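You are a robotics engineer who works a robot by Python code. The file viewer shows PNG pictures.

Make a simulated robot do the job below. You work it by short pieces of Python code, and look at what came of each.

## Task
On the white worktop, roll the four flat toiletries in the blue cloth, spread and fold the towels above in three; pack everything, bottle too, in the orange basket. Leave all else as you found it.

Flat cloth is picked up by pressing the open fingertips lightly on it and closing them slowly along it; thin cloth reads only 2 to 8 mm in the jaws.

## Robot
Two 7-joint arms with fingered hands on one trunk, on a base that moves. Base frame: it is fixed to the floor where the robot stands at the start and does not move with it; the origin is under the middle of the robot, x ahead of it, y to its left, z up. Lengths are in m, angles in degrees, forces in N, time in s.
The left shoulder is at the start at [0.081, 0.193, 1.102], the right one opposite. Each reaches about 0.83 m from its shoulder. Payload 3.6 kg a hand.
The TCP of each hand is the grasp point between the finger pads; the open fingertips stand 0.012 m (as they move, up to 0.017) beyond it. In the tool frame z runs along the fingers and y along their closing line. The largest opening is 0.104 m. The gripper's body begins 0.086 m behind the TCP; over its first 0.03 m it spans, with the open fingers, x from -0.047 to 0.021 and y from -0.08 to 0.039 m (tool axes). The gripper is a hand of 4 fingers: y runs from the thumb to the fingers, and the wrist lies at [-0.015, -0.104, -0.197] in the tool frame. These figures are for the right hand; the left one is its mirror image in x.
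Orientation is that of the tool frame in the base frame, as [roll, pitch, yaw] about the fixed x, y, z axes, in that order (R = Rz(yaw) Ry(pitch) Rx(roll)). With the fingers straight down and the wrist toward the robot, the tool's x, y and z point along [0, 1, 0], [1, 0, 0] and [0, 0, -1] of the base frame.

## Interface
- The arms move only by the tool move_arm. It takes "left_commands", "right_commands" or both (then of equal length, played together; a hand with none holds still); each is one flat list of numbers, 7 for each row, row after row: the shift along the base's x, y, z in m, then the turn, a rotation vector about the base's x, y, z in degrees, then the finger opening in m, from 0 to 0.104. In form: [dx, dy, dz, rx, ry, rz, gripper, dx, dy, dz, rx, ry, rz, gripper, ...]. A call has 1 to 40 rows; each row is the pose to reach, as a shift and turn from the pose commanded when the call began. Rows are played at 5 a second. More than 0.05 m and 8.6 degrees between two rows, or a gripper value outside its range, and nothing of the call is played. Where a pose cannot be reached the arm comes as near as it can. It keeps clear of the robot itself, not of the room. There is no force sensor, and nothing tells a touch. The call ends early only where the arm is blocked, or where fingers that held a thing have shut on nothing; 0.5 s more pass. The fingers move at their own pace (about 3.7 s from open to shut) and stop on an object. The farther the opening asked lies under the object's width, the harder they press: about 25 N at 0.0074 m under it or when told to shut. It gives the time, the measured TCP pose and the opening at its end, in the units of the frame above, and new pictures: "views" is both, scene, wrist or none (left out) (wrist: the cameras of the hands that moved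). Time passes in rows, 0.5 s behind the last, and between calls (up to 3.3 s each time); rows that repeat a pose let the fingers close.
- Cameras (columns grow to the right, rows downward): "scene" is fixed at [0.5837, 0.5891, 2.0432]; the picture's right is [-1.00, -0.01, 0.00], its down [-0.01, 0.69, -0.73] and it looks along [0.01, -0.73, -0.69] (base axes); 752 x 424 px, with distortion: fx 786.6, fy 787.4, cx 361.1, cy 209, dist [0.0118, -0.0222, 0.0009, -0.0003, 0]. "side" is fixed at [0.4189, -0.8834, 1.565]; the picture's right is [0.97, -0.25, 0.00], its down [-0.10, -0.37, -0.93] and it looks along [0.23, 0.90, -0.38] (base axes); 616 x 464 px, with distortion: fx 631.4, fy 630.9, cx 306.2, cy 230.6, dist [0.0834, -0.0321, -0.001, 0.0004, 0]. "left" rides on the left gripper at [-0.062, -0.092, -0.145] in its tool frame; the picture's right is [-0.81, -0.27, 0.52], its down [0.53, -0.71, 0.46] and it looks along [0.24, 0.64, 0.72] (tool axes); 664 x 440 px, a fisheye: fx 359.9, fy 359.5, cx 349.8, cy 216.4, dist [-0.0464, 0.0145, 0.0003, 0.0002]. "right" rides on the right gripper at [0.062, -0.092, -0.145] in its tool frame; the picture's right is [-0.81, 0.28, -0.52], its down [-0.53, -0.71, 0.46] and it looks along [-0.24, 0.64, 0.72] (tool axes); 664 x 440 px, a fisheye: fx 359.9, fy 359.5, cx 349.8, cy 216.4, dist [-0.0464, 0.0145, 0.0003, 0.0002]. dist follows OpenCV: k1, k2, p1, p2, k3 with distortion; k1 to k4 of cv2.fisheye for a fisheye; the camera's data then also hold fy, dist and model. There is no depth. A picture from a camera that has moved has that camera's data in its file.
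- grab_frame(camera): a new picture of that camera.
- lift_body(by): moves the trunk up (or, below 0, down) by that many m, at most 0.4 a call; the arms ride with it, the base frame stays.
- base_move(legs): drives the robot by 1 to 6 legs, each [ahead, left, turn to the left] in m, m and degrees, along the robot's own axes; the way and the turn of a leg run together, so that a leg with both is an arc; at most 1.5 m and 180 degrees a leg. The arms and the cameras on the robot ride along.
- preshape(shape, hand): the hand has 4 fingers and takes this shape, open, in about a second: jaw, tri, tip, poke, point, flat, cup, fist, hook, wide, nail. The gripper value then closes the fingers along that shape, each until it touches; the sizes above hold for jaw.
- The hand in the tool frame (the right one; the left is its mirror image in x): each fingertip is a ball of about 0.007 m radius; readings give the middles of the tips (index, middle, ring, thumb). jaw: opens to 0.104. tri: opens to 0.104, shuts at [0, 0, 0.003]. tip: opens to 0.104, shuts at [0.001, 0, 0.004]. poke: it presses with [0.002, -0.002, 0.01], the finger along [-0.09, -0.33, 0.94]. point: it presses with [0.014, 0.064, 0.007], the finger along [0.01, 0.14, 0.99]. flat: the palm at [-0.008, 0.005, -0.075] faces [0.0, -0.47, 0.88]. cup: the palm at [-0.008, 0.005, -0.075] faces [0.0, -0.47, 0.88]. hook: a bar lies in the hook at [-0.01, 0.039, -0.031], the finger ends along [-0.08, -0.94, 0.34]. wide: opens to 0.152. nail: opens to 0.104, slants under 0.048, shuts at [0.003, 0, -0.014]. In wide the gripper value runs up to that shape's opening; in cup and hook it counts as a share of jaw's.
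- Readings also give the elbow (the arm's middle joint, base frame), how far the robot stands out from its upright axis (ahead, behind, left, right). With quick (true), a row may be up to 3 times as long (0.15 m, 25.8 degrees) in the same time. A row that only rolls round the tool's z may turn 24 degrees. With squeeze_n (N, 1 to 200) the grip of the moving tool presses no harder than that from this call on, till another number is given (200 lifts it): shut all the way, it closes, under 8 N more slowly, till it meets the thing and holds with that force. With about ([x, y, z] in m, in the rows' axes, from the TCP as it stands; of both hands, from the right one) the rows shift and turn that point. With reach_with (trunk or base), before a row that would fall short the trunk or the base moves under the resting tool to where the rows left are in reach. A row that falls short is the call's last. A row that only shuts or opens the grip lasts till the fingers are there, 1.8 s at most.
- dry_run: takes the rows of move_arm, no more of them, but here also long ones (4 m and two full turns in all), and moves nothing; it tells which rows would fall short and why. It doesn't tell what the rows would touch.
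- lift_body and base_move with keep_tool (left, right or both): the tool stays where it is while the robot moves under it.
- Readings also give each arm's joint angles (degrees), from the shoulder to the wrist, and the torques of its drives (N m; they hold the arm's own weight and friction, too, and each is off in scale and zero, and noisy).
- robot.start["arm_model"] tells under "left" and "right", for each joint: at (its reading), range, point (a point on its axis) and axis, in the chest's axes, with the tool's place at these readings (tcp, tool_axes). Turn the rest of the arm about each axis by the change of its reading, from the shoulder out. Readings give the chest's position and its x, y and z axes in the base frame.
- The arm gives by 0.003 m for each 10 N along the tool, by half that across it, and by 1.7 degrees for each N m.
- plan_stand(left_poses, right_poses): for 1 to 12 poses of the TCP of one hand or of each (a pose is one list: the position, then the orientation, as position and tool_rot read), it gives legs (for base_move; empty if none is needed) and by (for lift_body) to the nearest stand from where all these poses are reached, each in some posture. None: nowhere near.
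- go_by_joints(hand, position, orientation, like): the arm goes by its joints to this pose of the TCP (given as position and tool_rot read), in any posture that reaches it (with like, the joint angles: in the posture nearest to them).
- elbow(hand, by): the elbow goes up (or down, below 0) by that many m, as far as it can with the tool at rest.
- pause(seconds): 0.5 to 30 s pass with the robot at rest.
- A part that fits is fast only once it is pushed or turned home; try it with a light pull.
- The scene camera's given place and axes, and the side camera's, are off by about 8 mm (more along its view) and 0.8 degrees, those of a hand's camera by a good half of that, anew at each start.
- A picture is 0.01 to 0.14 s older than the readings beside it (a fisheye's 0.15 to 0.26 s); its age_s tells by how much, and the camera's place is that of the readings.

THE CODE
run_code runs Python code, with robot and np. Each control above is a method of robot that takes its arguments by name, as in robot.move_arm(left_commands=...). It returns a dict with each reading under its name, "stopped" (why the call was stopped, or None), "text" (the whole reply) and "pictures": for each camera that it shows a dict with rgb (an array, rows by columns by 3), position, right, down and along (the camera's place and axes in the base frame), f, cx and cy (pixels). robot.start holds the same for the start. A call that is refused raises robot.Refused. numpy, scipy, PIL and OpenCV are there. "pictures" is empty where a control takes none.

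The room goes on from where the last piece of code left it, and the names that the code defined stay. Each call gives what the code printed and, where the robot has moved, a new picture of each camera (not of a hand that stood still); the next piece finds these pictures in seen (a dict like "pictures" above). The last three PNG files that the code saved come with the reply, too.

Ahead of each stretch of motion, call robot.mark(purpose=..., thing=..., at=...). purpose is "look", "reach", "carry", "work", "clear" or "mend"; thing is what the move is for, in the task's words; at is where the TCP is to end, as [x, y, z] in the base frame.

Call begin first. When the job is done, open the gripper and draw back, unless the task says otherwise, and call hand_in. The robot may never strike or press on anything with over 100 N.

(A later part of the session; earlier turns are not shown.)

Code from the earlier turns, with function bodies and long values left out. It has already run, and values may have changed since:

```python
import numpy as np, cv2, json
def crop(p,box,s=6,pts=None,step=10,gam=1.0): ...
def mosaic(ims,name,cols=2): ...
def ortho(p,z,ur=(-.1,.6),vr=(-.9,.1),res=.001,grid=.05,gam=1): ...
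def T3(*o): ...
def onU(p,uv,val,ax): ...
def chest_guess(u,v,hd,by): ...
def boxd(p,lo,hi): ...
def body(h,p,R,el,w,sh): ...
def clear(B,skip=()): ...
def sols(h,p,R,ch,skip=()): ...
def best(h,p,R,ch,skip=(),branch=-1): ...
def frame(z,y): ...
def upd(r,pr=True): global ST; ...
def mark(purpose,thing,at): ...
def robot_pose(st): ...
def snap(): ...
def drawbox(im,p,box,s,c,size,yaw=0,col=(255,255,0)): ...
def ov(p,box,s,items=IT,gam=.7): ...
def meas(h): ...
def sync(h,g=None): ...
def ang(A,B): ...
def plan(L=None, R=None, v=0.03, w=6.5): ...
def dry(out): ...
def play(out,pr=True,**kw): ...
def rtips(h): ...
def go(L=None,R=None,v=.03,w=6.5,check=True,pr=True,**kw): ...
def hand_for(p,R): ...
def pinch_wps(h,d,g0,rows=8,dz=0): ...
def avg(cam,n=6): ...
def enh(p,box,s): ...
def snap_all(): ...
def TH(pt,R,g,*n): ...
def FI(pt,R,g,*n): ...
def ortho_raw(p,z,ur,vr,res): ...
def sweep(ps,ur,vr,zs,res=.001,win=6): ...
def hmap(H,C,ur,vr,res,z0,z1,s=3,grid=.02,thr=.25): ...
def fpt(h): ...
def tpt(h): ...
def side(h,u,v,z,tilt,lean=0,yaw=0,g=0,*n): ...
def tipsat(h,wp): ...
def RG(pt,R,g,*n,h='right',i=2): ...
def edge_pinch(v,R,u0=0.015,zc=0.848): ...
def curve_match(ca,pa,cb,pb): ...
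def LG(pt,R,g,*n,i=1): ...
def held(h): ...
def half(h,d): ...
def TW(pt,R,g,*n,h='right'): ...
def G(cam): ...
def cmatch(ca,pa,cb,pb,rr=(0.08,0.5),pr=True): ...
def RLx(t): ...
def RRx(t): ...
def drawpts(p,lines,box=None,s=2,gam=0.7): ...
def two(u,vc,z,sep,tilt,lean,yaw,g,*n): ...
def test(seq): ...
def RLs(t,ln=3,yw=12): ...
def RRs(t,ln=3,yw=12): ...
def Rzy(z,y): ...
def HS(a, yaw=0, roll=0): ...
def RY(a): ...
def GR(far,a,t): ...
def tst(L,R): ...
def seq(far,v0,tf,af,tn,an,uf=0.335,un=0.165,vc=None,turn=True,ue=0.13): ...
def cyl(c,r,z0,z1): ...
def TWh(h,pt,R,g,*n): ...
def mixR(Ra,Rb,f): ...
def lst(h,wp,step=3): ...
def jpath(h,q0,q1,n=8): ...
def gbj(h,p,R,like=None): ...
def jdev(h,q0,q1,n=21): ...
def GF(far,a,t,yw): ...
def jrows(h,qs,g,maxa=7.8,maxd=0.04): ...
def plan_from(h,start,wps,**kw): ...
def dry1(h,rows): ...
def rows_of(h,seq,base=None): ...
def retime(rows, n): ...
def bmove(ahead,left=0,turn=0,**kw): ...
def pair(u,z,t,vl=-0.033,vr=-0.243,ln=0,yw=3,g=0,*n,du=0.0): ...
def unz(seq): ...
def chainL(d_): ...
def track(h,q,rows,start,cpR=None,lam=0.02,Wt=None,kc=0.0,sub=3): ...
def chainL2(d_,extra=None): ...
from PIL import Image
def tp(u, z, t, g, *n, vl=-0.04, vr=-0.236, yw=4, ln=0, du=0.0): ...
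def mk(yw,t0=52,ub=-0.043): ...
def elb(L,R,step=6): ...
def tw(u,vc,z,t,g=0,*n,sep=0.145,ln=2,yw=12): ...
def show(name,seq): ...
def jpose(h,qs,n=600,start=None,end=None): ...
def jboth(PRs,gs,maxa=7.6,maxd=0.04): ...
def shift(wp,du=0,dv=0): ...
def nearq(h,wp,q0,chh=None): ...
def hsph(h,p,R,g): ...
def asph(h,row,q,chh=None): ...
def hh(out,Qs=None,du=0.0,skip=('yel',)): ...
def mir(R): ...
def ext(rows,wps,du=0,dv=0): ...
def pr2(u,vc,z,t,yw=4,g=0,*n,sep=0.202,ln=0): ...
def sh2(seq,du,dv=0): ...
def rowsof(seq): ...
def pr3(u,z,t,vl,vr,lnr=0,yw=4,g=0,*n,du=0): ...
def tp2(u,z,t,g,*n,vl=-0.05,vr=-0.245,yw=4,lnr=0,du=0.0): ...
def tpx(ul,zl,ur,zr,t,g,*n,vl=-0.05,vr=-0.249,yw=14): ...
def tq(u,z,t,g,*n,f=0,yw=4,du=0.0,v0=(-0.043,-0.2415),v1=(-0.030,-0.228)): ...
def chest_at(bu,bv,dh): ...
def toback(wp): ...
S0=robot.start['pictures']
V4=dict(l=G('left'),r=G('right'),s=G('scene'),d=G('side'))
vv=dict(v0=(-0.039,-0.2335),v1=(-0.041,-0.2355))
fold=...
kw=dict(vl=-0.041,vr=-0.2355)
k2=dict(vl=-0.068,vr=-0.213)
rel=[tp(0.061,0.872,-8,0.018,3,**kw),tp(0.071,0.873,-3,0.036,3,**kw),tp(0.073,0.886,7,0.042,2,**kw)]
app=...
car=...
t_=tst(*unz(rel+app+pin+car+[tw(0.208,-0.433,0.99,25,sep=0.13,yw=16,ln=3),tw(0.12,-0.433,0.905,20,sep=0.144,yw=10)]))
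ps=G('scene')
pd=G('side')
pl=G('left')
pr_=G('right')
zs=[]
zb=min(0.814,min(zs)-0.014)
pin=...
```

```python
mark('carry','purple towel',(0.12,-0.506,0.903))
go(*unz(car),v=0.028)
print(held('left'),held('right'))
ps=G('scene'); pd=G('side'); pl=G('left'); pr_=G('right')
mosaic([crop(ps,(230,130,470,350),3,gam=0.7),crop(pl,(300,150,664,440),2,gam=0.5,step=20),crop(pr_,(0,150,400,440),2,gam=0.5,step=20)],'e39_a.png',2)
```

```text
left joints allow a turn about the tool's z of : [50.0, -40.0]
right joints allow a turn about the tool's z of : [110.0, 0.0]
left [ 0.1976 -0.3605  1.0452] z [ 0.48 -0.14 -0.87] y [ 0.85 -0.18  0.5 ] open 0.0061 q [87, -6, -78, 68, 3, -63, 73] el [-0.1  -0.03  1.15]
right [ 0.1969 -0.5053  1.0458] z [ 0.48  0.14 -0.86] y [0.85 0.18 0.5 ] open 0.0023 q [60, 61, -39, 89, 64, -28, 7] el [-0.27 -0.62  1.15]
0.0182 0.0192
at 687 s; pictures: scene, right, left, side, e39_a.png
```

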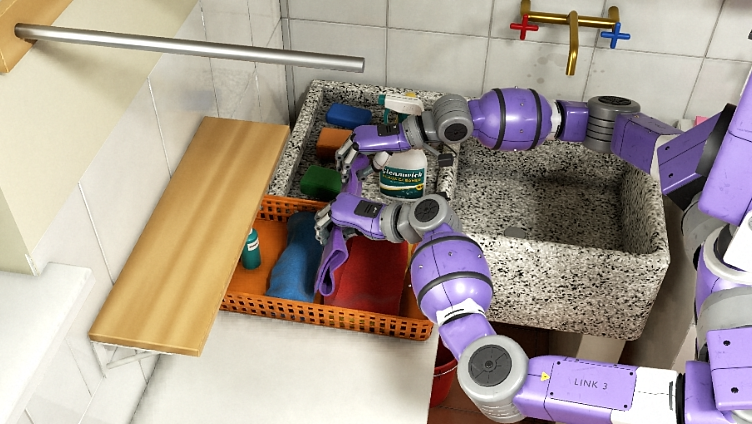

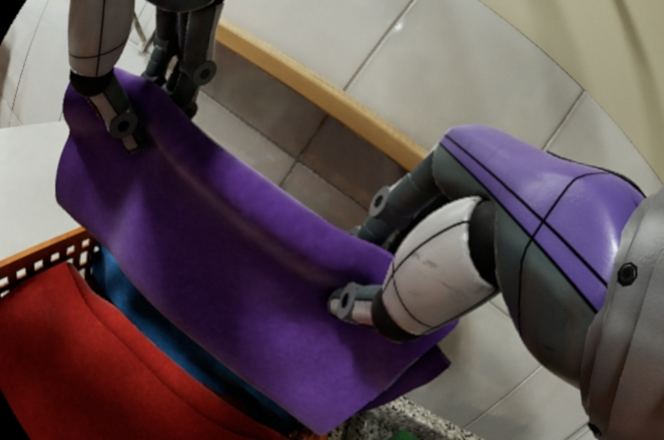

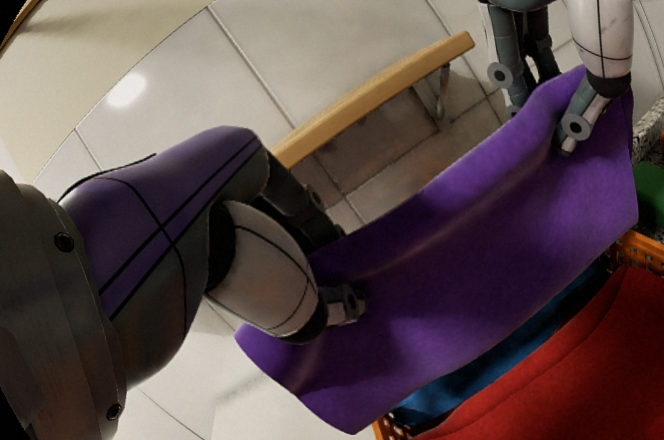

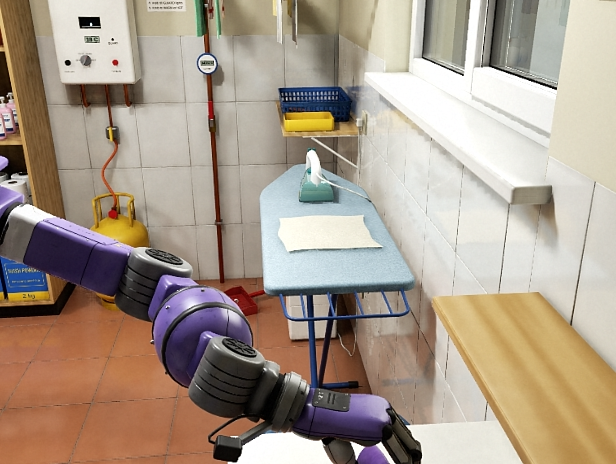

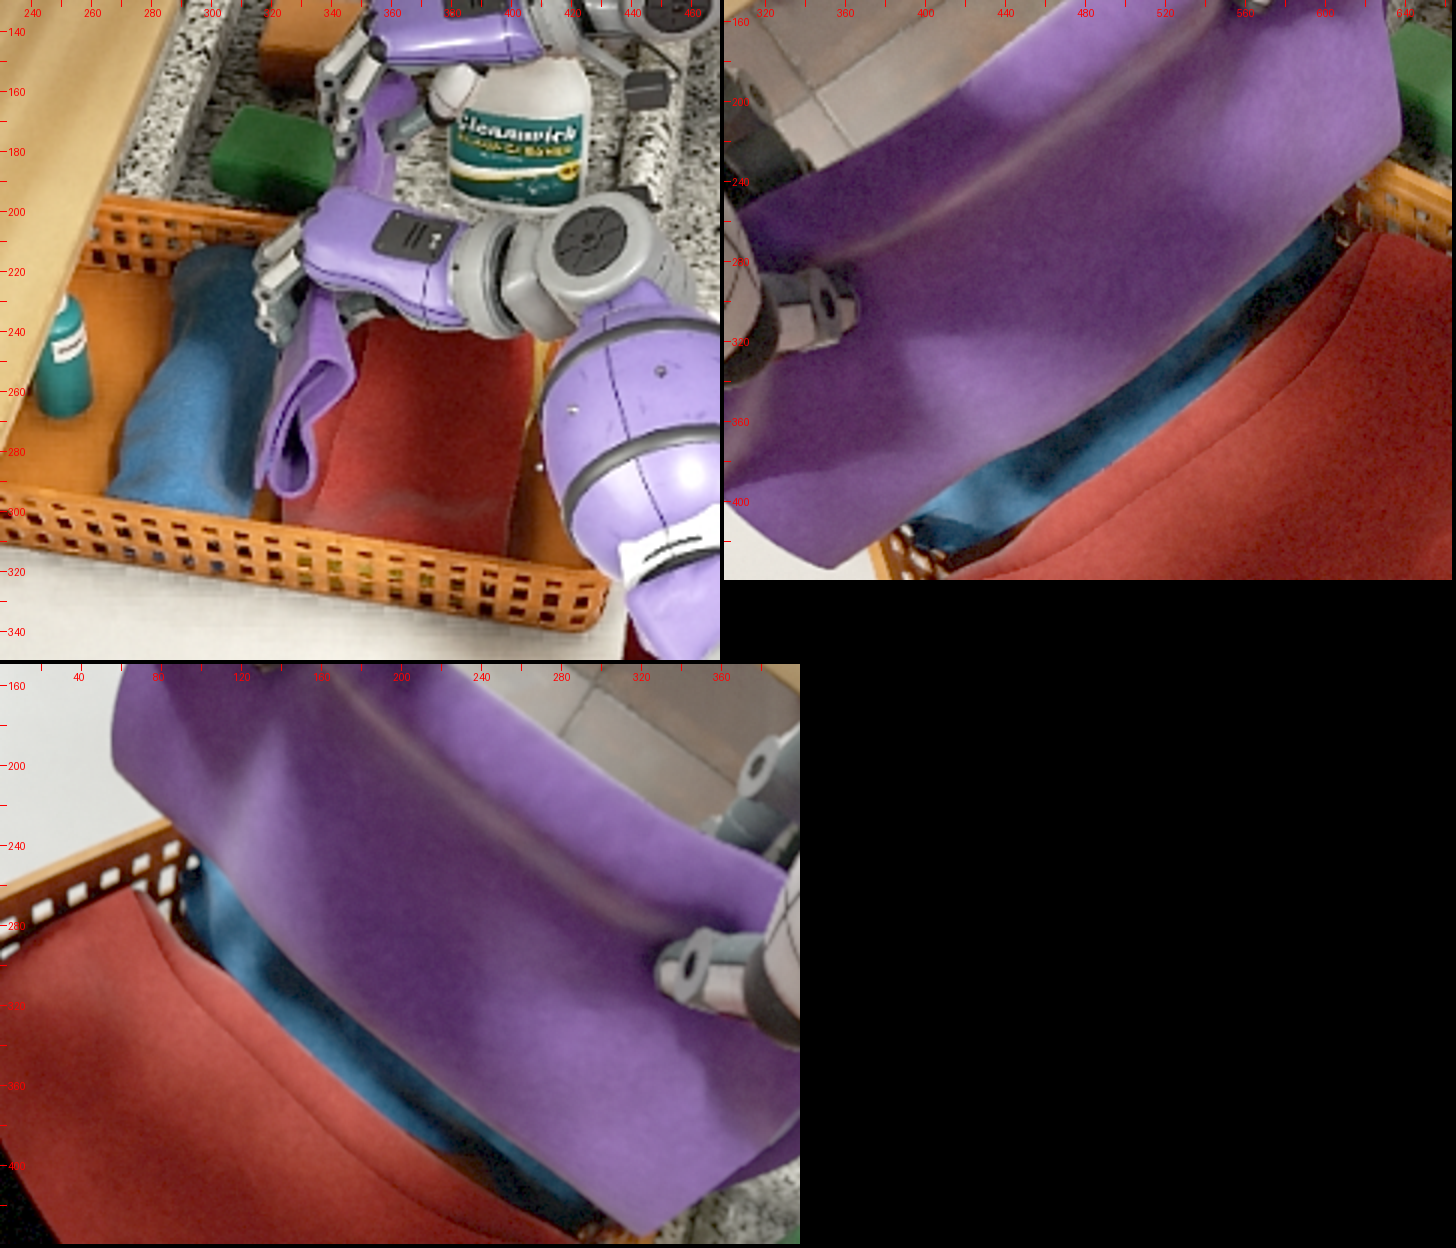

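```python
a,e1=T3((pl,(353,432)),(pr_,(57,200))); b,e2=T3((pl,(637,222)),(pr_,(322,433))); print(a.round(4),e1,b.round(4),e2)
print('red far-left corner',T3((pr_,(68,263)),(pl,(411,438))),T3((pr_,(68,263)),(ps,(325,304))))
print('red far-right',T3((pl,(628,267)),(V4['s'],(340,223))))
# height of the red top flap hem in the middle: wrist view against scene view
hem_s=[(351,222),(349,240),(349,254),(342,271),(336,290),(333,304)]
cmatch(pl,[(600,322),(560,350),(520,381),(480,410)],V4['s'],hem_s,(0.15,0.4))
mosaic([crop(V4['s'],(300,200,440,330),5,gam=0.8)],'e40_a.png',1)
```

```text
[ 0.1892 -0.3033  0.954 ] [0.0013 0.0013] [ 0.1916 -0.5541  0.94  ] [0.0004 0.0004]
red far-left corner (array([ 0.1966, -0.3236,  0.9034]), array([0.0022, 0.0022])) (array([ 0.2053, -0.3174,  0.893 ]), array([0.0035, 0.0035]))
red far-right (array([ 0.2324, -0.5746,  0.8498]), array([0.0002, 0.0002]))
(600, 322) [ 0.1978 -0.4985  0.8718] err 0.05 range 0.315 0.325
(560, 350) [ 0.188  -0.4498  0.8988] err 0.08 range 0.275 0.284
(520, 381) [ 0.1917 -0.413   0.8959] err 0.02 range 0.272 0.284
(480, 410) [ 0.1947 -0.3769  0.8917] err 0.06 range 0.276 0.287
at 687 s; pictures: e40_a.png
```

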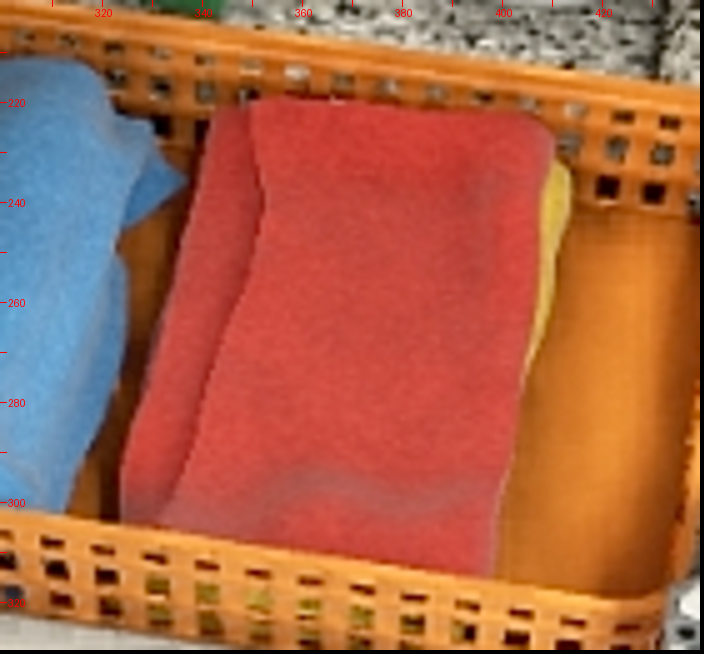

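```python
vc=-0.434
lay=[tw(0.204,vc,1.025,28,sep=0.132,yw=16,ln=3),tw(0.206,vc,0.986,26,sep=0.132,yw=16,ln=3),tw(0.184,vc,0.955,23,sep=0.135,yw=15,ln=3),tw(0.152,vc,0.923,20,sep=0.14,yw=12),tw(0.120,vc,0.900,18,sep=0.142,yw=11)]
go(*unz(lay),v=0.016)
print(held('left'),held('right'))
```

```text
left joints allow a turn about the tool's z of : [50.0, -30.0]
right joints allow a turn about the tool's z of : [80.0, 0.0]
left [ 0.1206 -0.363   0.8999] z [ 0.3  -0.09 -0.95] y [ 0.93 -0.18  0.31] open 0.0058 q [78, -7, -90, 67, 6, -64, 83] el [-0.12 -0.04  1.11]
right [ 0.1201 -0.5049  0.9007] z [ 0.3   0.09 -0.95] y [0.93 0.18 0.31] open 0.0012 q [43, 62, -40, 92, 52, -25, 16] el [-0.31 -0.62  1.12]
0.018 0.018
at 691 s; pictures: scene, right, left, side
```

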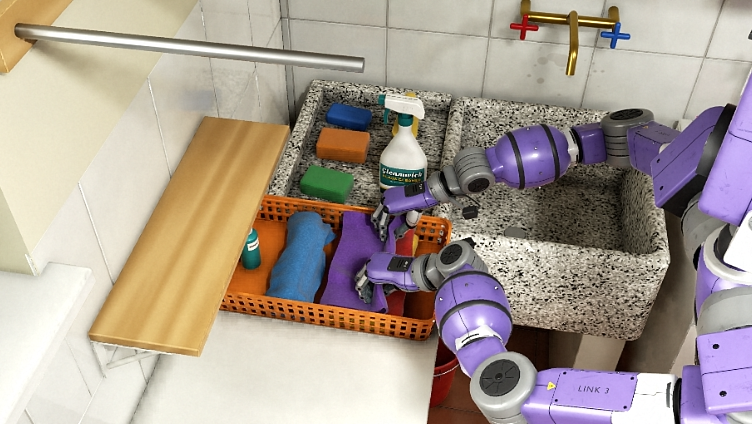

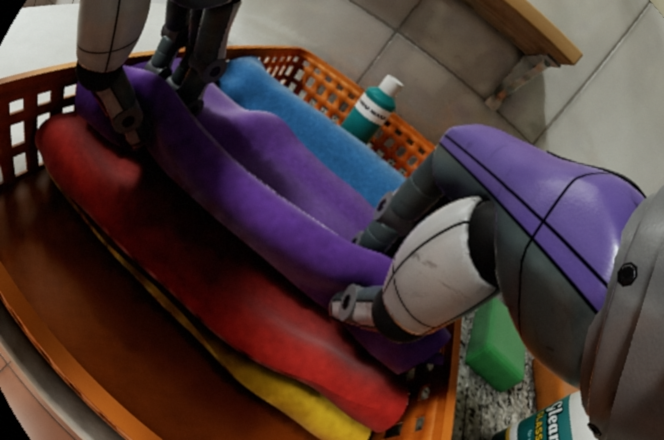

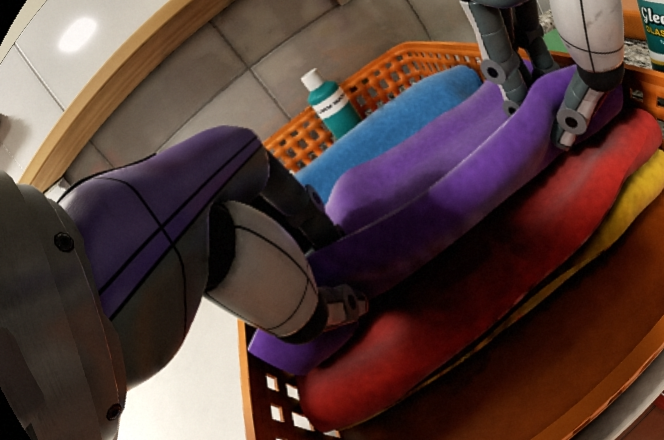

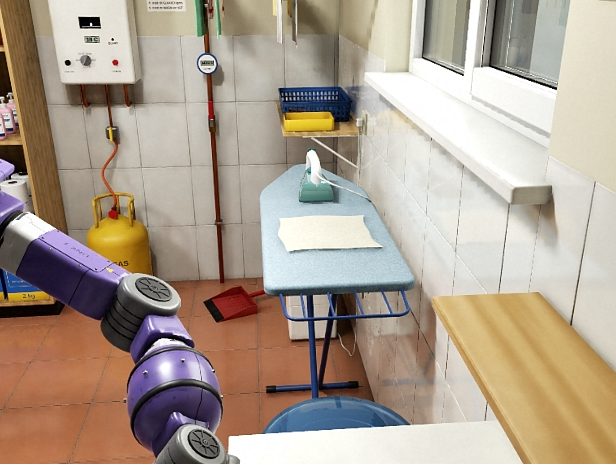

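```python
rel=[tw(0.110,vc,0.899,14,0.022,3,sep=0.143,yw=10),tw(0.098,vc,0.899,11,0.042,4,sep=0.144,yw=10),tw(0.089,vc,0.909,11,0.044,2,sep=0.144,yw=10),tw(0.088,-0.43,0.945,17,0.046,2,sep=0.155,yw=10),tw(0.085,-0.42,1.0,28,0.05,sep=0.18,yw=10,ln=1)]
mark('clear','purple towel',(0.085,-0.51,1.0))
go(*unz(rel))
ps=G('scene'); pd=G('side'); pl=G('left'); pr_=G('right')
mosaic([crop(ps,(230,170,470,350),4,gam=0.7),crop(pl,(320,80,664,440),2,gam=0.5,step=20),crop(pr_,(0,100,420,440),2,gam=0.5,step=20)],'e41_a.png',2)
```

```text
left joints allow a turn about the tool's z of : [90.0, -70.0]
right joints allow a turn about the tool's z of : [110.0, -10.0]
left [ 0.0853 -0.3295  1.0004] z [ 0.46 -0.1  -0.88] y [ 0.87 -0.15  0.47] open 0.0496 q [83, 2, -89, 96, 1, -84, 86] el [-0.1   0.01  1.13]
right [ 0.0854 -0.5095  1.0005] z [ 0.46  0.1  -0.88] y [0.87 0.15 0.47] open 0.049 q [24, 77, -22, 111, 32, -20, 45] el [-0.36 -0.66  1.18]
at 694 s; pictures: scene, right, left, side, e41_a.png
```

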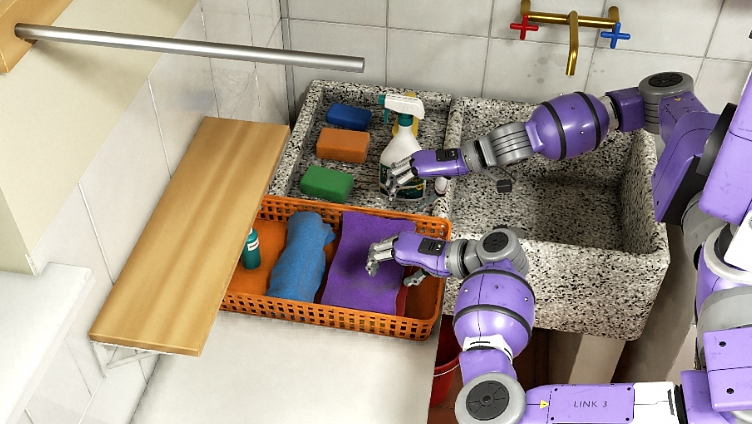

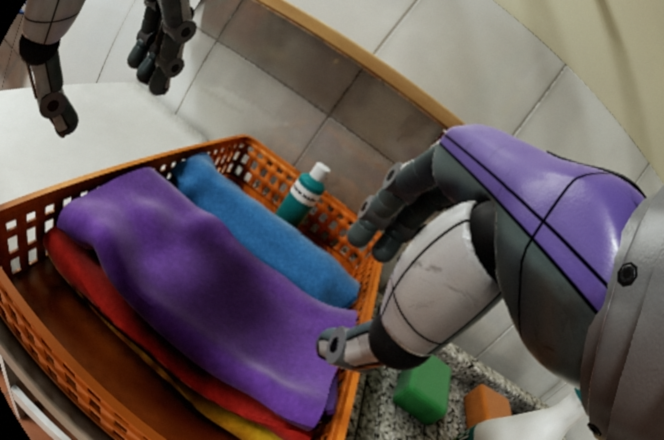

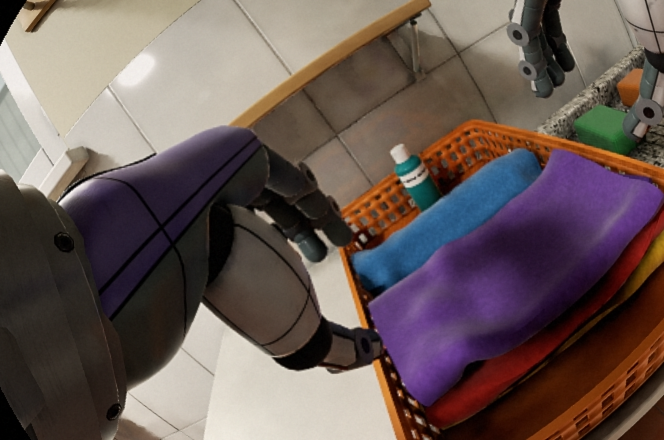

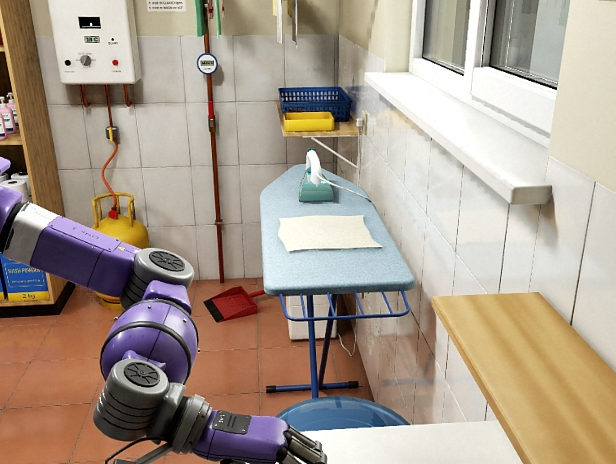

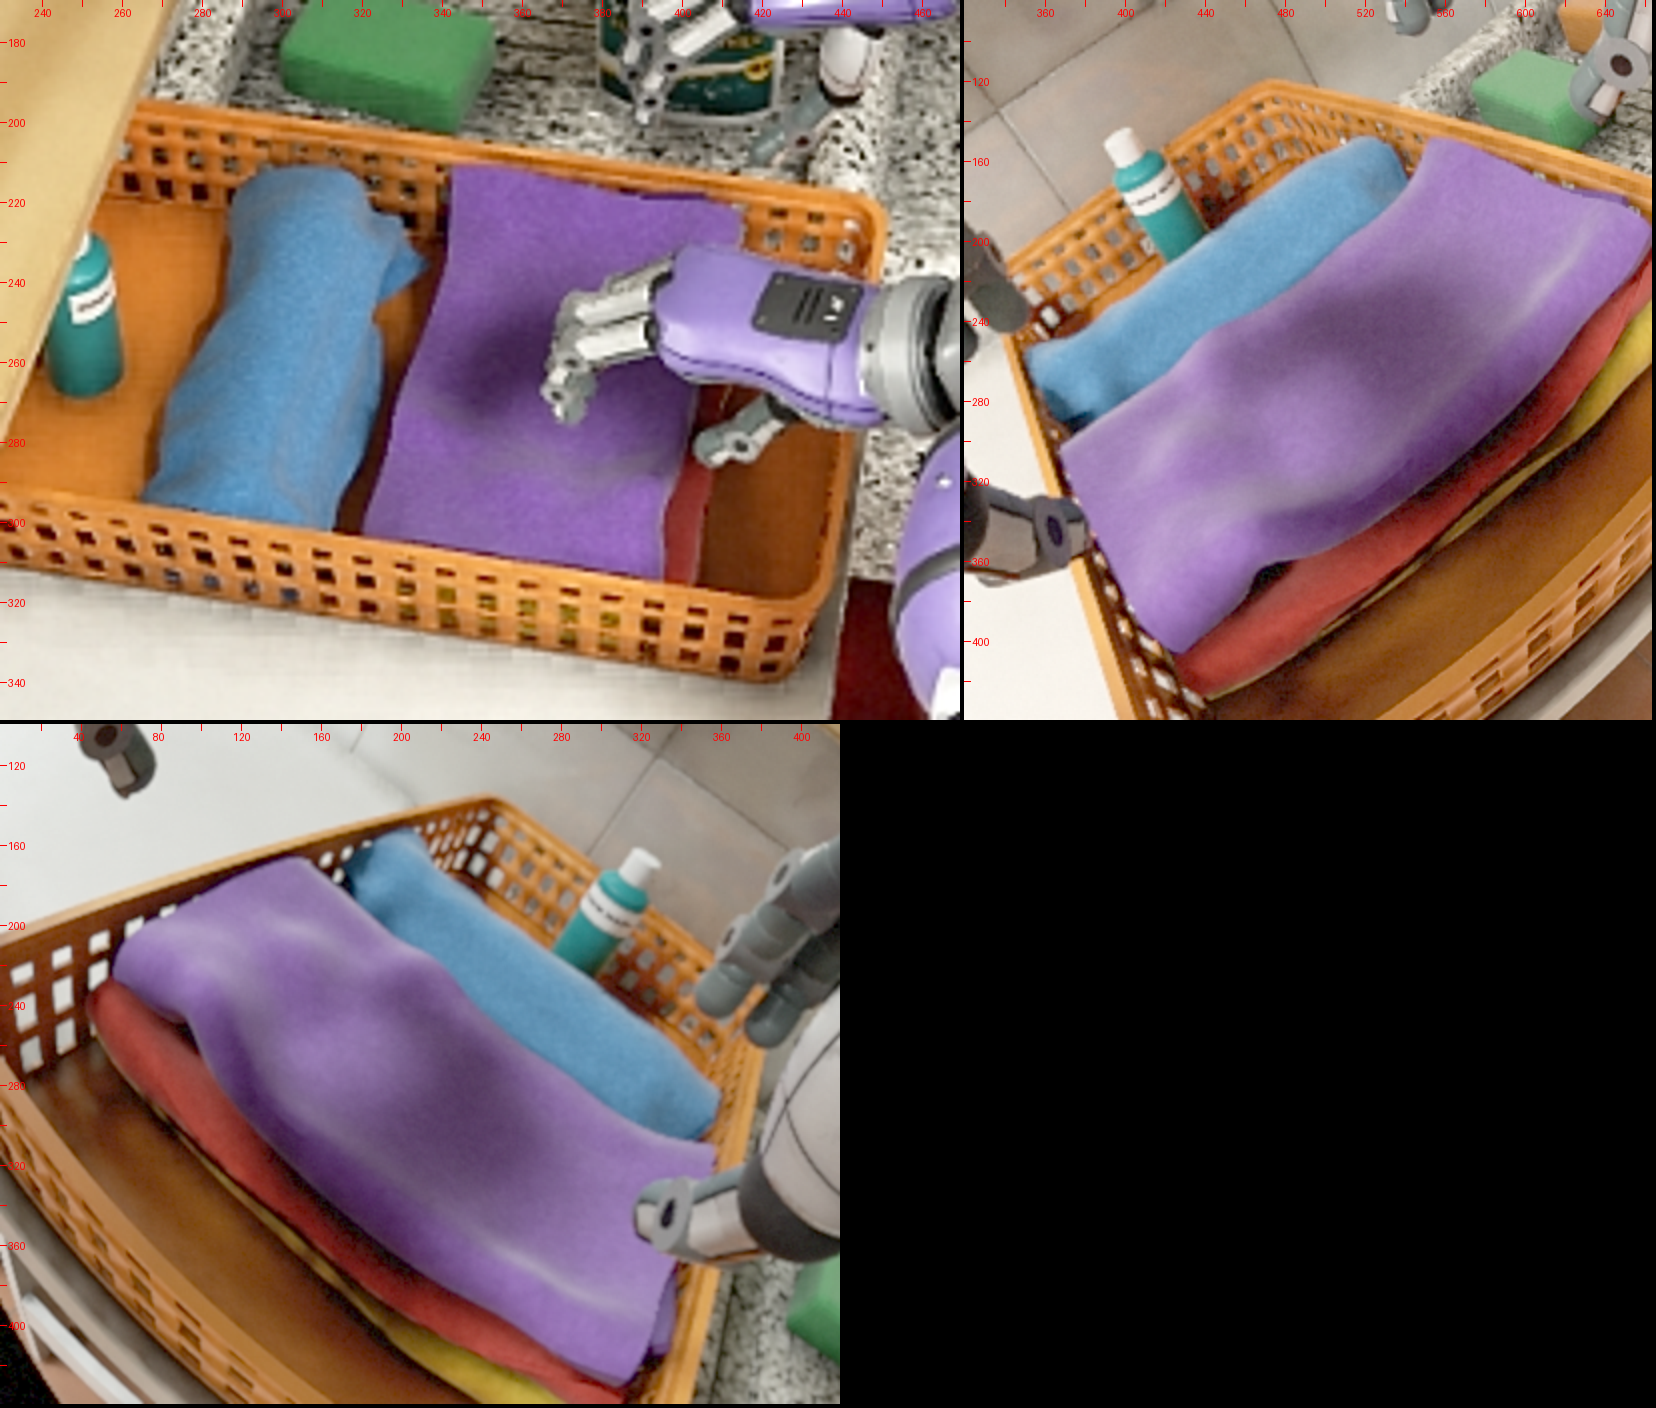

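```python
ret=[two(0.03,-0.35,1.06,0.22,38,0,10,0.07),two(-0.06,-0.22,1.09,0.30,50,0,10,0.095)]
out=plan(*unz(ret)); res,Qs=hh(out,skip=('yel','red','pur')); print([[float(x) if not isinstance(x,str) else x for x in r_] for r_ in res[::2]])
mark('clear','orange basket',(-0.06,-0.37,1.09))
go(*unz(ret))
ps=G('scene'); pd=G('side'); pl=G('left'); pr_=G('right')
S0=robot.start['pictures']
bl=Image.blend(Image.fromarray(S0['scene']['rgb']),Image.fromarray(ps['rgb']),0.5)
bd=Image.blend(Image.fromarray(S0['side']['rgb']),Image.fromarray(pd['rgb']),0.5)
mosaic([crop(ps,(200,80,480,350),3.6,gam=0.8),crop(np.array(bl),(200,80,480,350),3.6),bd],'e42_a.png',2)
```

```text
[[0.0, 0.074, 0.074, 'basket', 0.074, 'basket'], [2.0, 0.097, 0.114, 'basket', 0.108, 'basket'], [4.0, 0.122, 0.154, 'basket', 0.126, 'basket'], [6.0, 0.152, 0.202, 'table', 0.143, 'basket'], [8.0, 0.18, 0.214, 'table', 0.161, 'basket'], [10.0, 0.192, 0.218, 'table', 0.148, 'sink']]
left hand would fall short: row 7, 8, 9, 10, 11 (row 7: joint 4 at its end (1 is at the shoulder); short by 0.01 m and 0.0 degrees; the last pose is in reach with the trunk moved by -0.45 m; with reach_with the robot looks for a place from which the rows are in reach)
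right hand would fall short: row 7, 8, 9, 10, 11 (row 7: joint 4 at its end (1 is at the shoulder); short by 0.017 m and 1.0 degrees; the last pose is in reach with the trunk moved by 0.05 m; with reach_with the robot looks for a place from which the rows are in reach)
left fingertips at the last pose, as now bent (base frame): [[0.464, -0.069, 1.112], [0.47, -0.053, 1.112], [0.472, -0.037, 1.114], [0.426, -0.049, 1.063]]
right fingertips at the last pose, as now bent (base frame): [[0.416, -0.345, 1.112], [0.416, -0.362, 1.112], [0.414, -0.379, 1.114], [0.374, -0.351, 1.063]]
Traceback (most recent call last):
  File "code313", line 5, in <module>
    go(*unz(ret))
    ~~^^^^^^^^^^^
  File "code18", line 6, in go
    if 'every row is in reach' not in t: print(t); raise Exception('dry')
                                                   ^^^^^^^^^^^^^^^^^^^^^^
Exception: dry
at 694 s; pictures: scene, side
```

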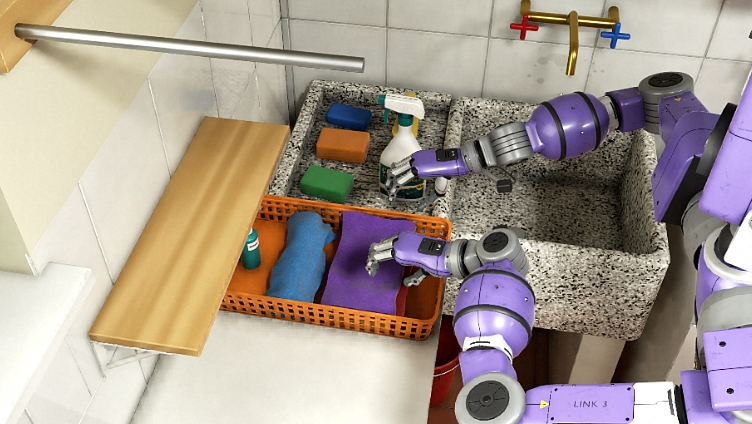

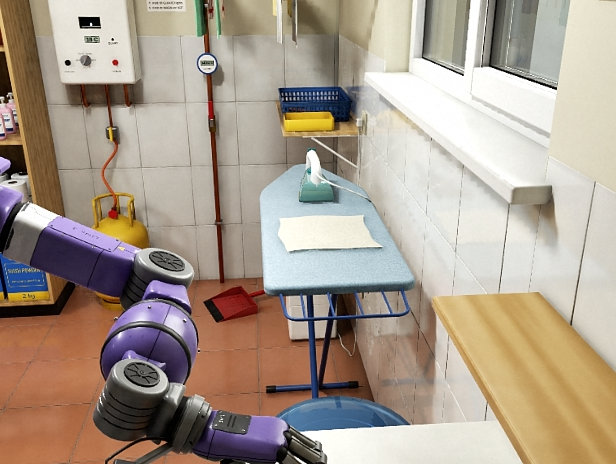

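```python
ret=[two(0.04,-0.345,1.04,0.22,42,0,10,0.07),two(-0.01,-0.20,1.04,0.28,62,0,10,0.095)]
mark('clear','orange basket',(-0.01,-0.34,1.04))
go(*unz(ret))
ps=G('scene'); pd=G('side'); pl=G('left'); pr_=G('right')
S0=robot.start['pictures']
bl=Image.blend(Image.fromarray(S0['scene']['rgb']),Image.fromarray(ps['rgb']),0.5)
bd=Image.blend(Image.fromarray(S0['side']['rgb']),Image.fromarray(pd['rgb']),0.5)
mosaic([crop(ps,(200,80,480,350),3.2,gam=0.8),crop(np.array(bl),(200,80,480,350),3.2),bd,bl],'e42_a.png',2)
```

```text
left joints allow a turn about the tool's z of : [280.0, -130.0]
right joints allow a turn about the tool's z of : [30.0, -70.0]
left [-0.0096 -0.0593  1.0399] z [ 0.87 -0.15 -0.47] y [ 0.46 -0.08  0.88] open 0.0957 q [79, 53, -117, 138, -61, -91, 107] el [-0.21  0.26  1.14]
right [-0.0102 -0.3401  1.0398] z [ 0.87  0.15 -0.47] y [0.46 0.08 0.88] open 0.096 q [-10, 21, -2, 137, -25, -10, 42] el [-0.5  -0.46  0.99]
at 696 s; pictures: scene, right, left, side, e42_a.png
```

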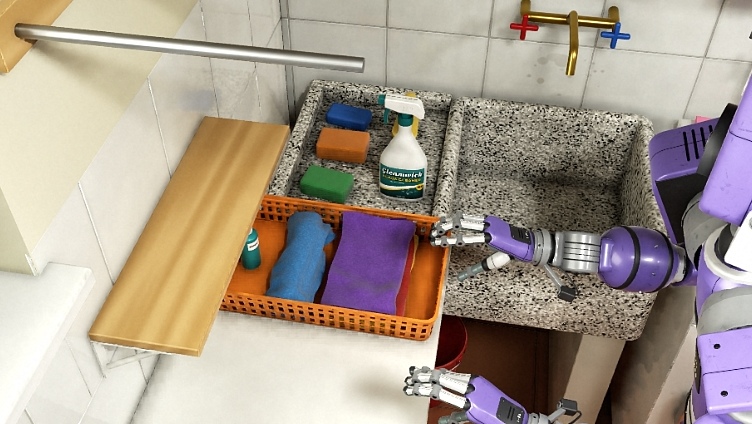

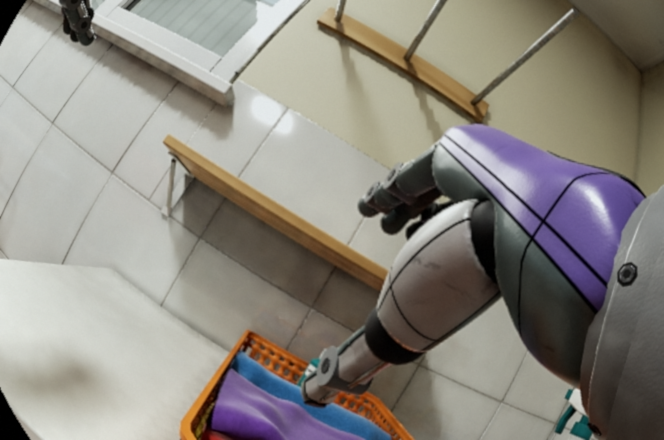

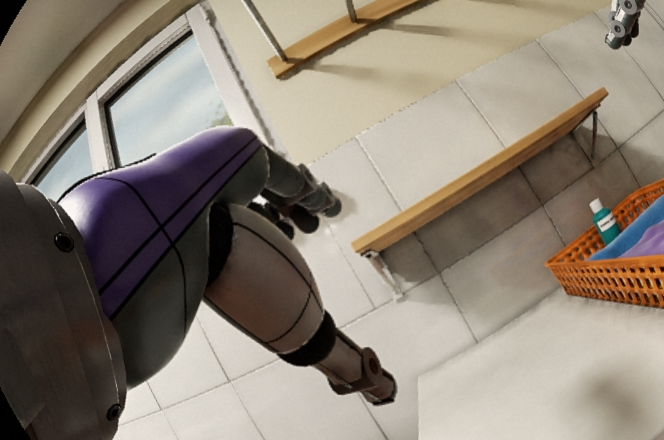

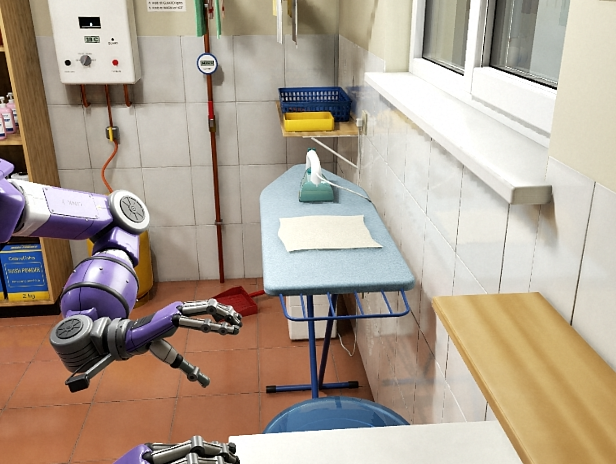

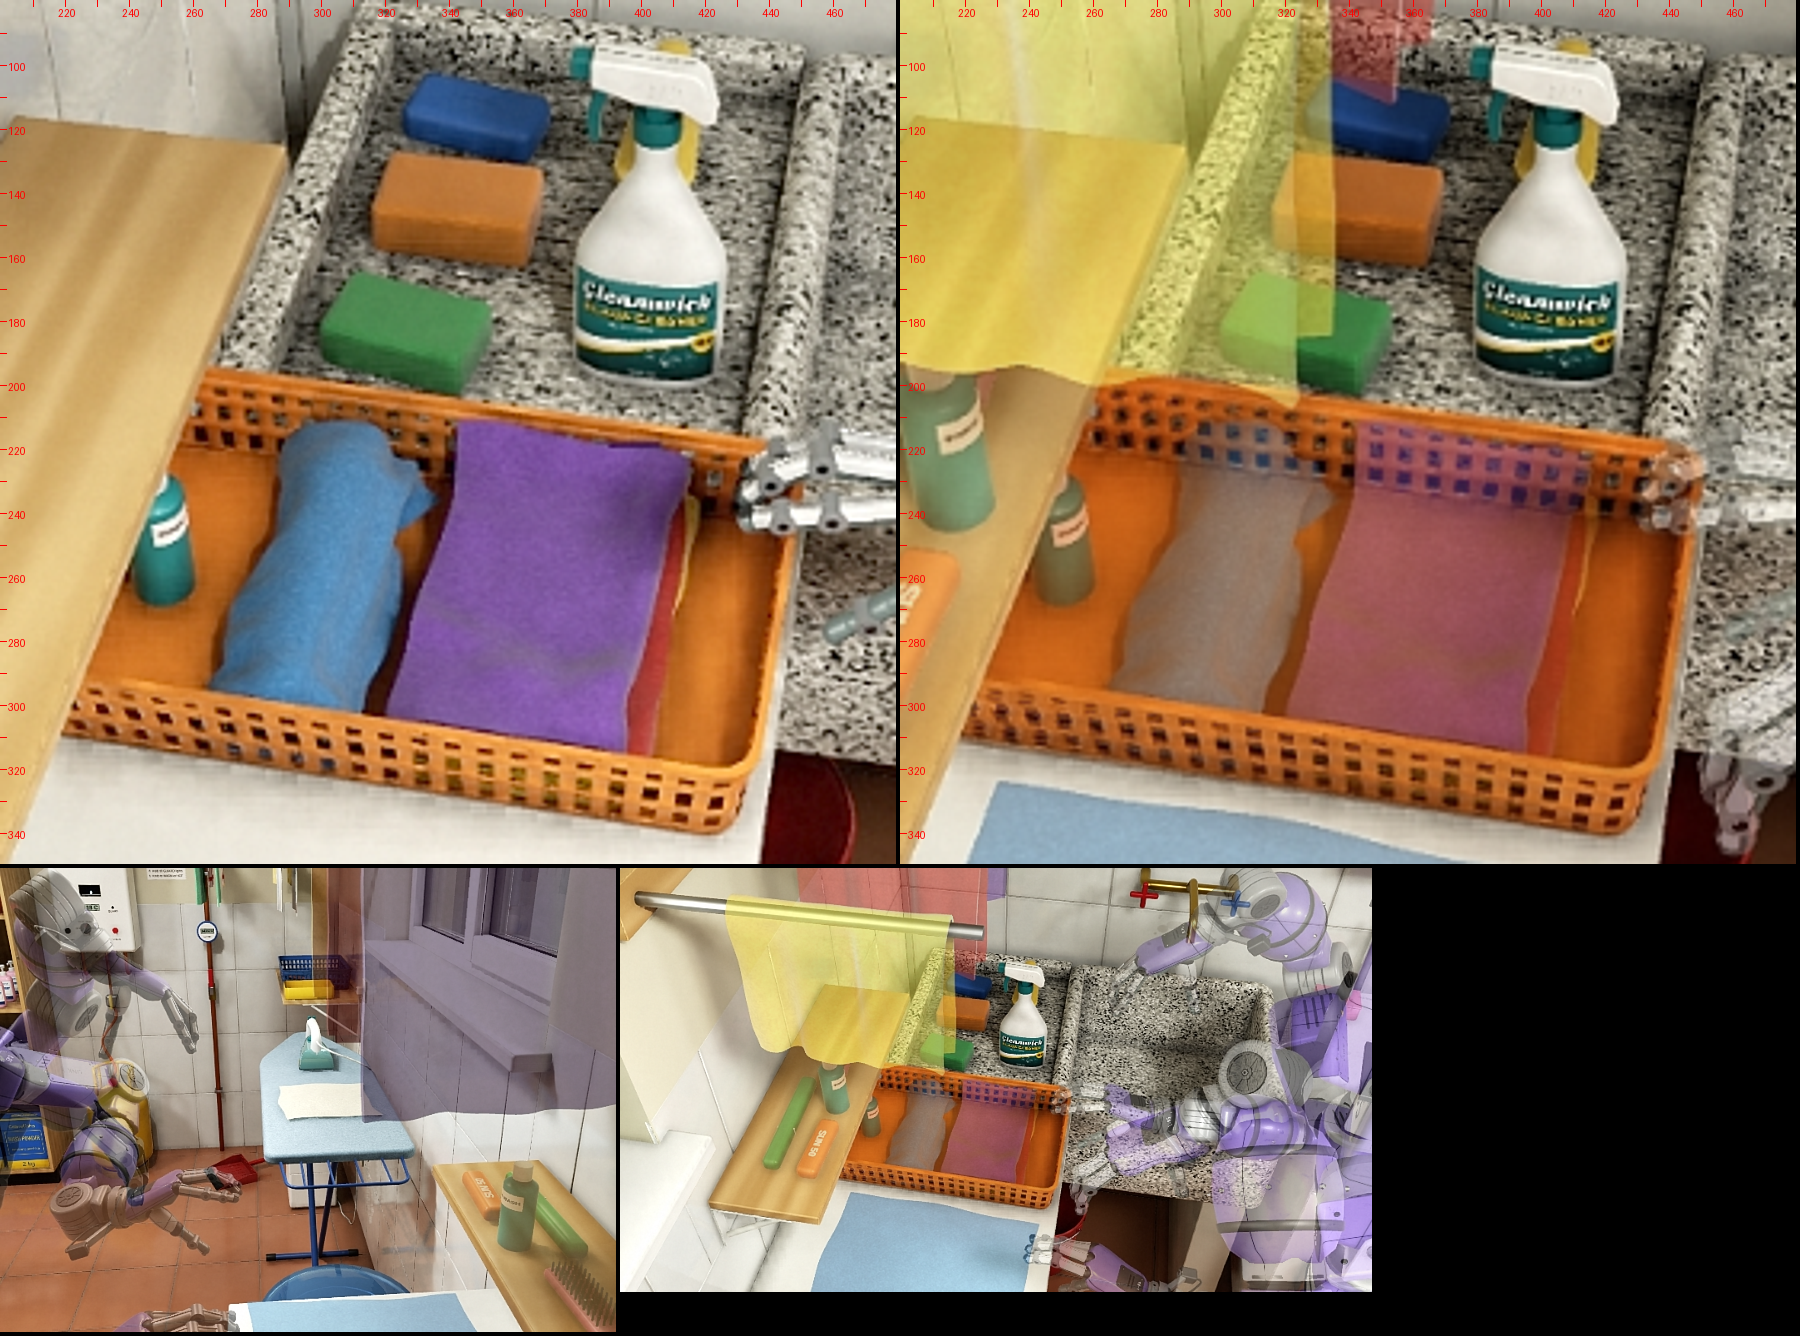

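Request:
hand_in()

```text
Handed in.
```

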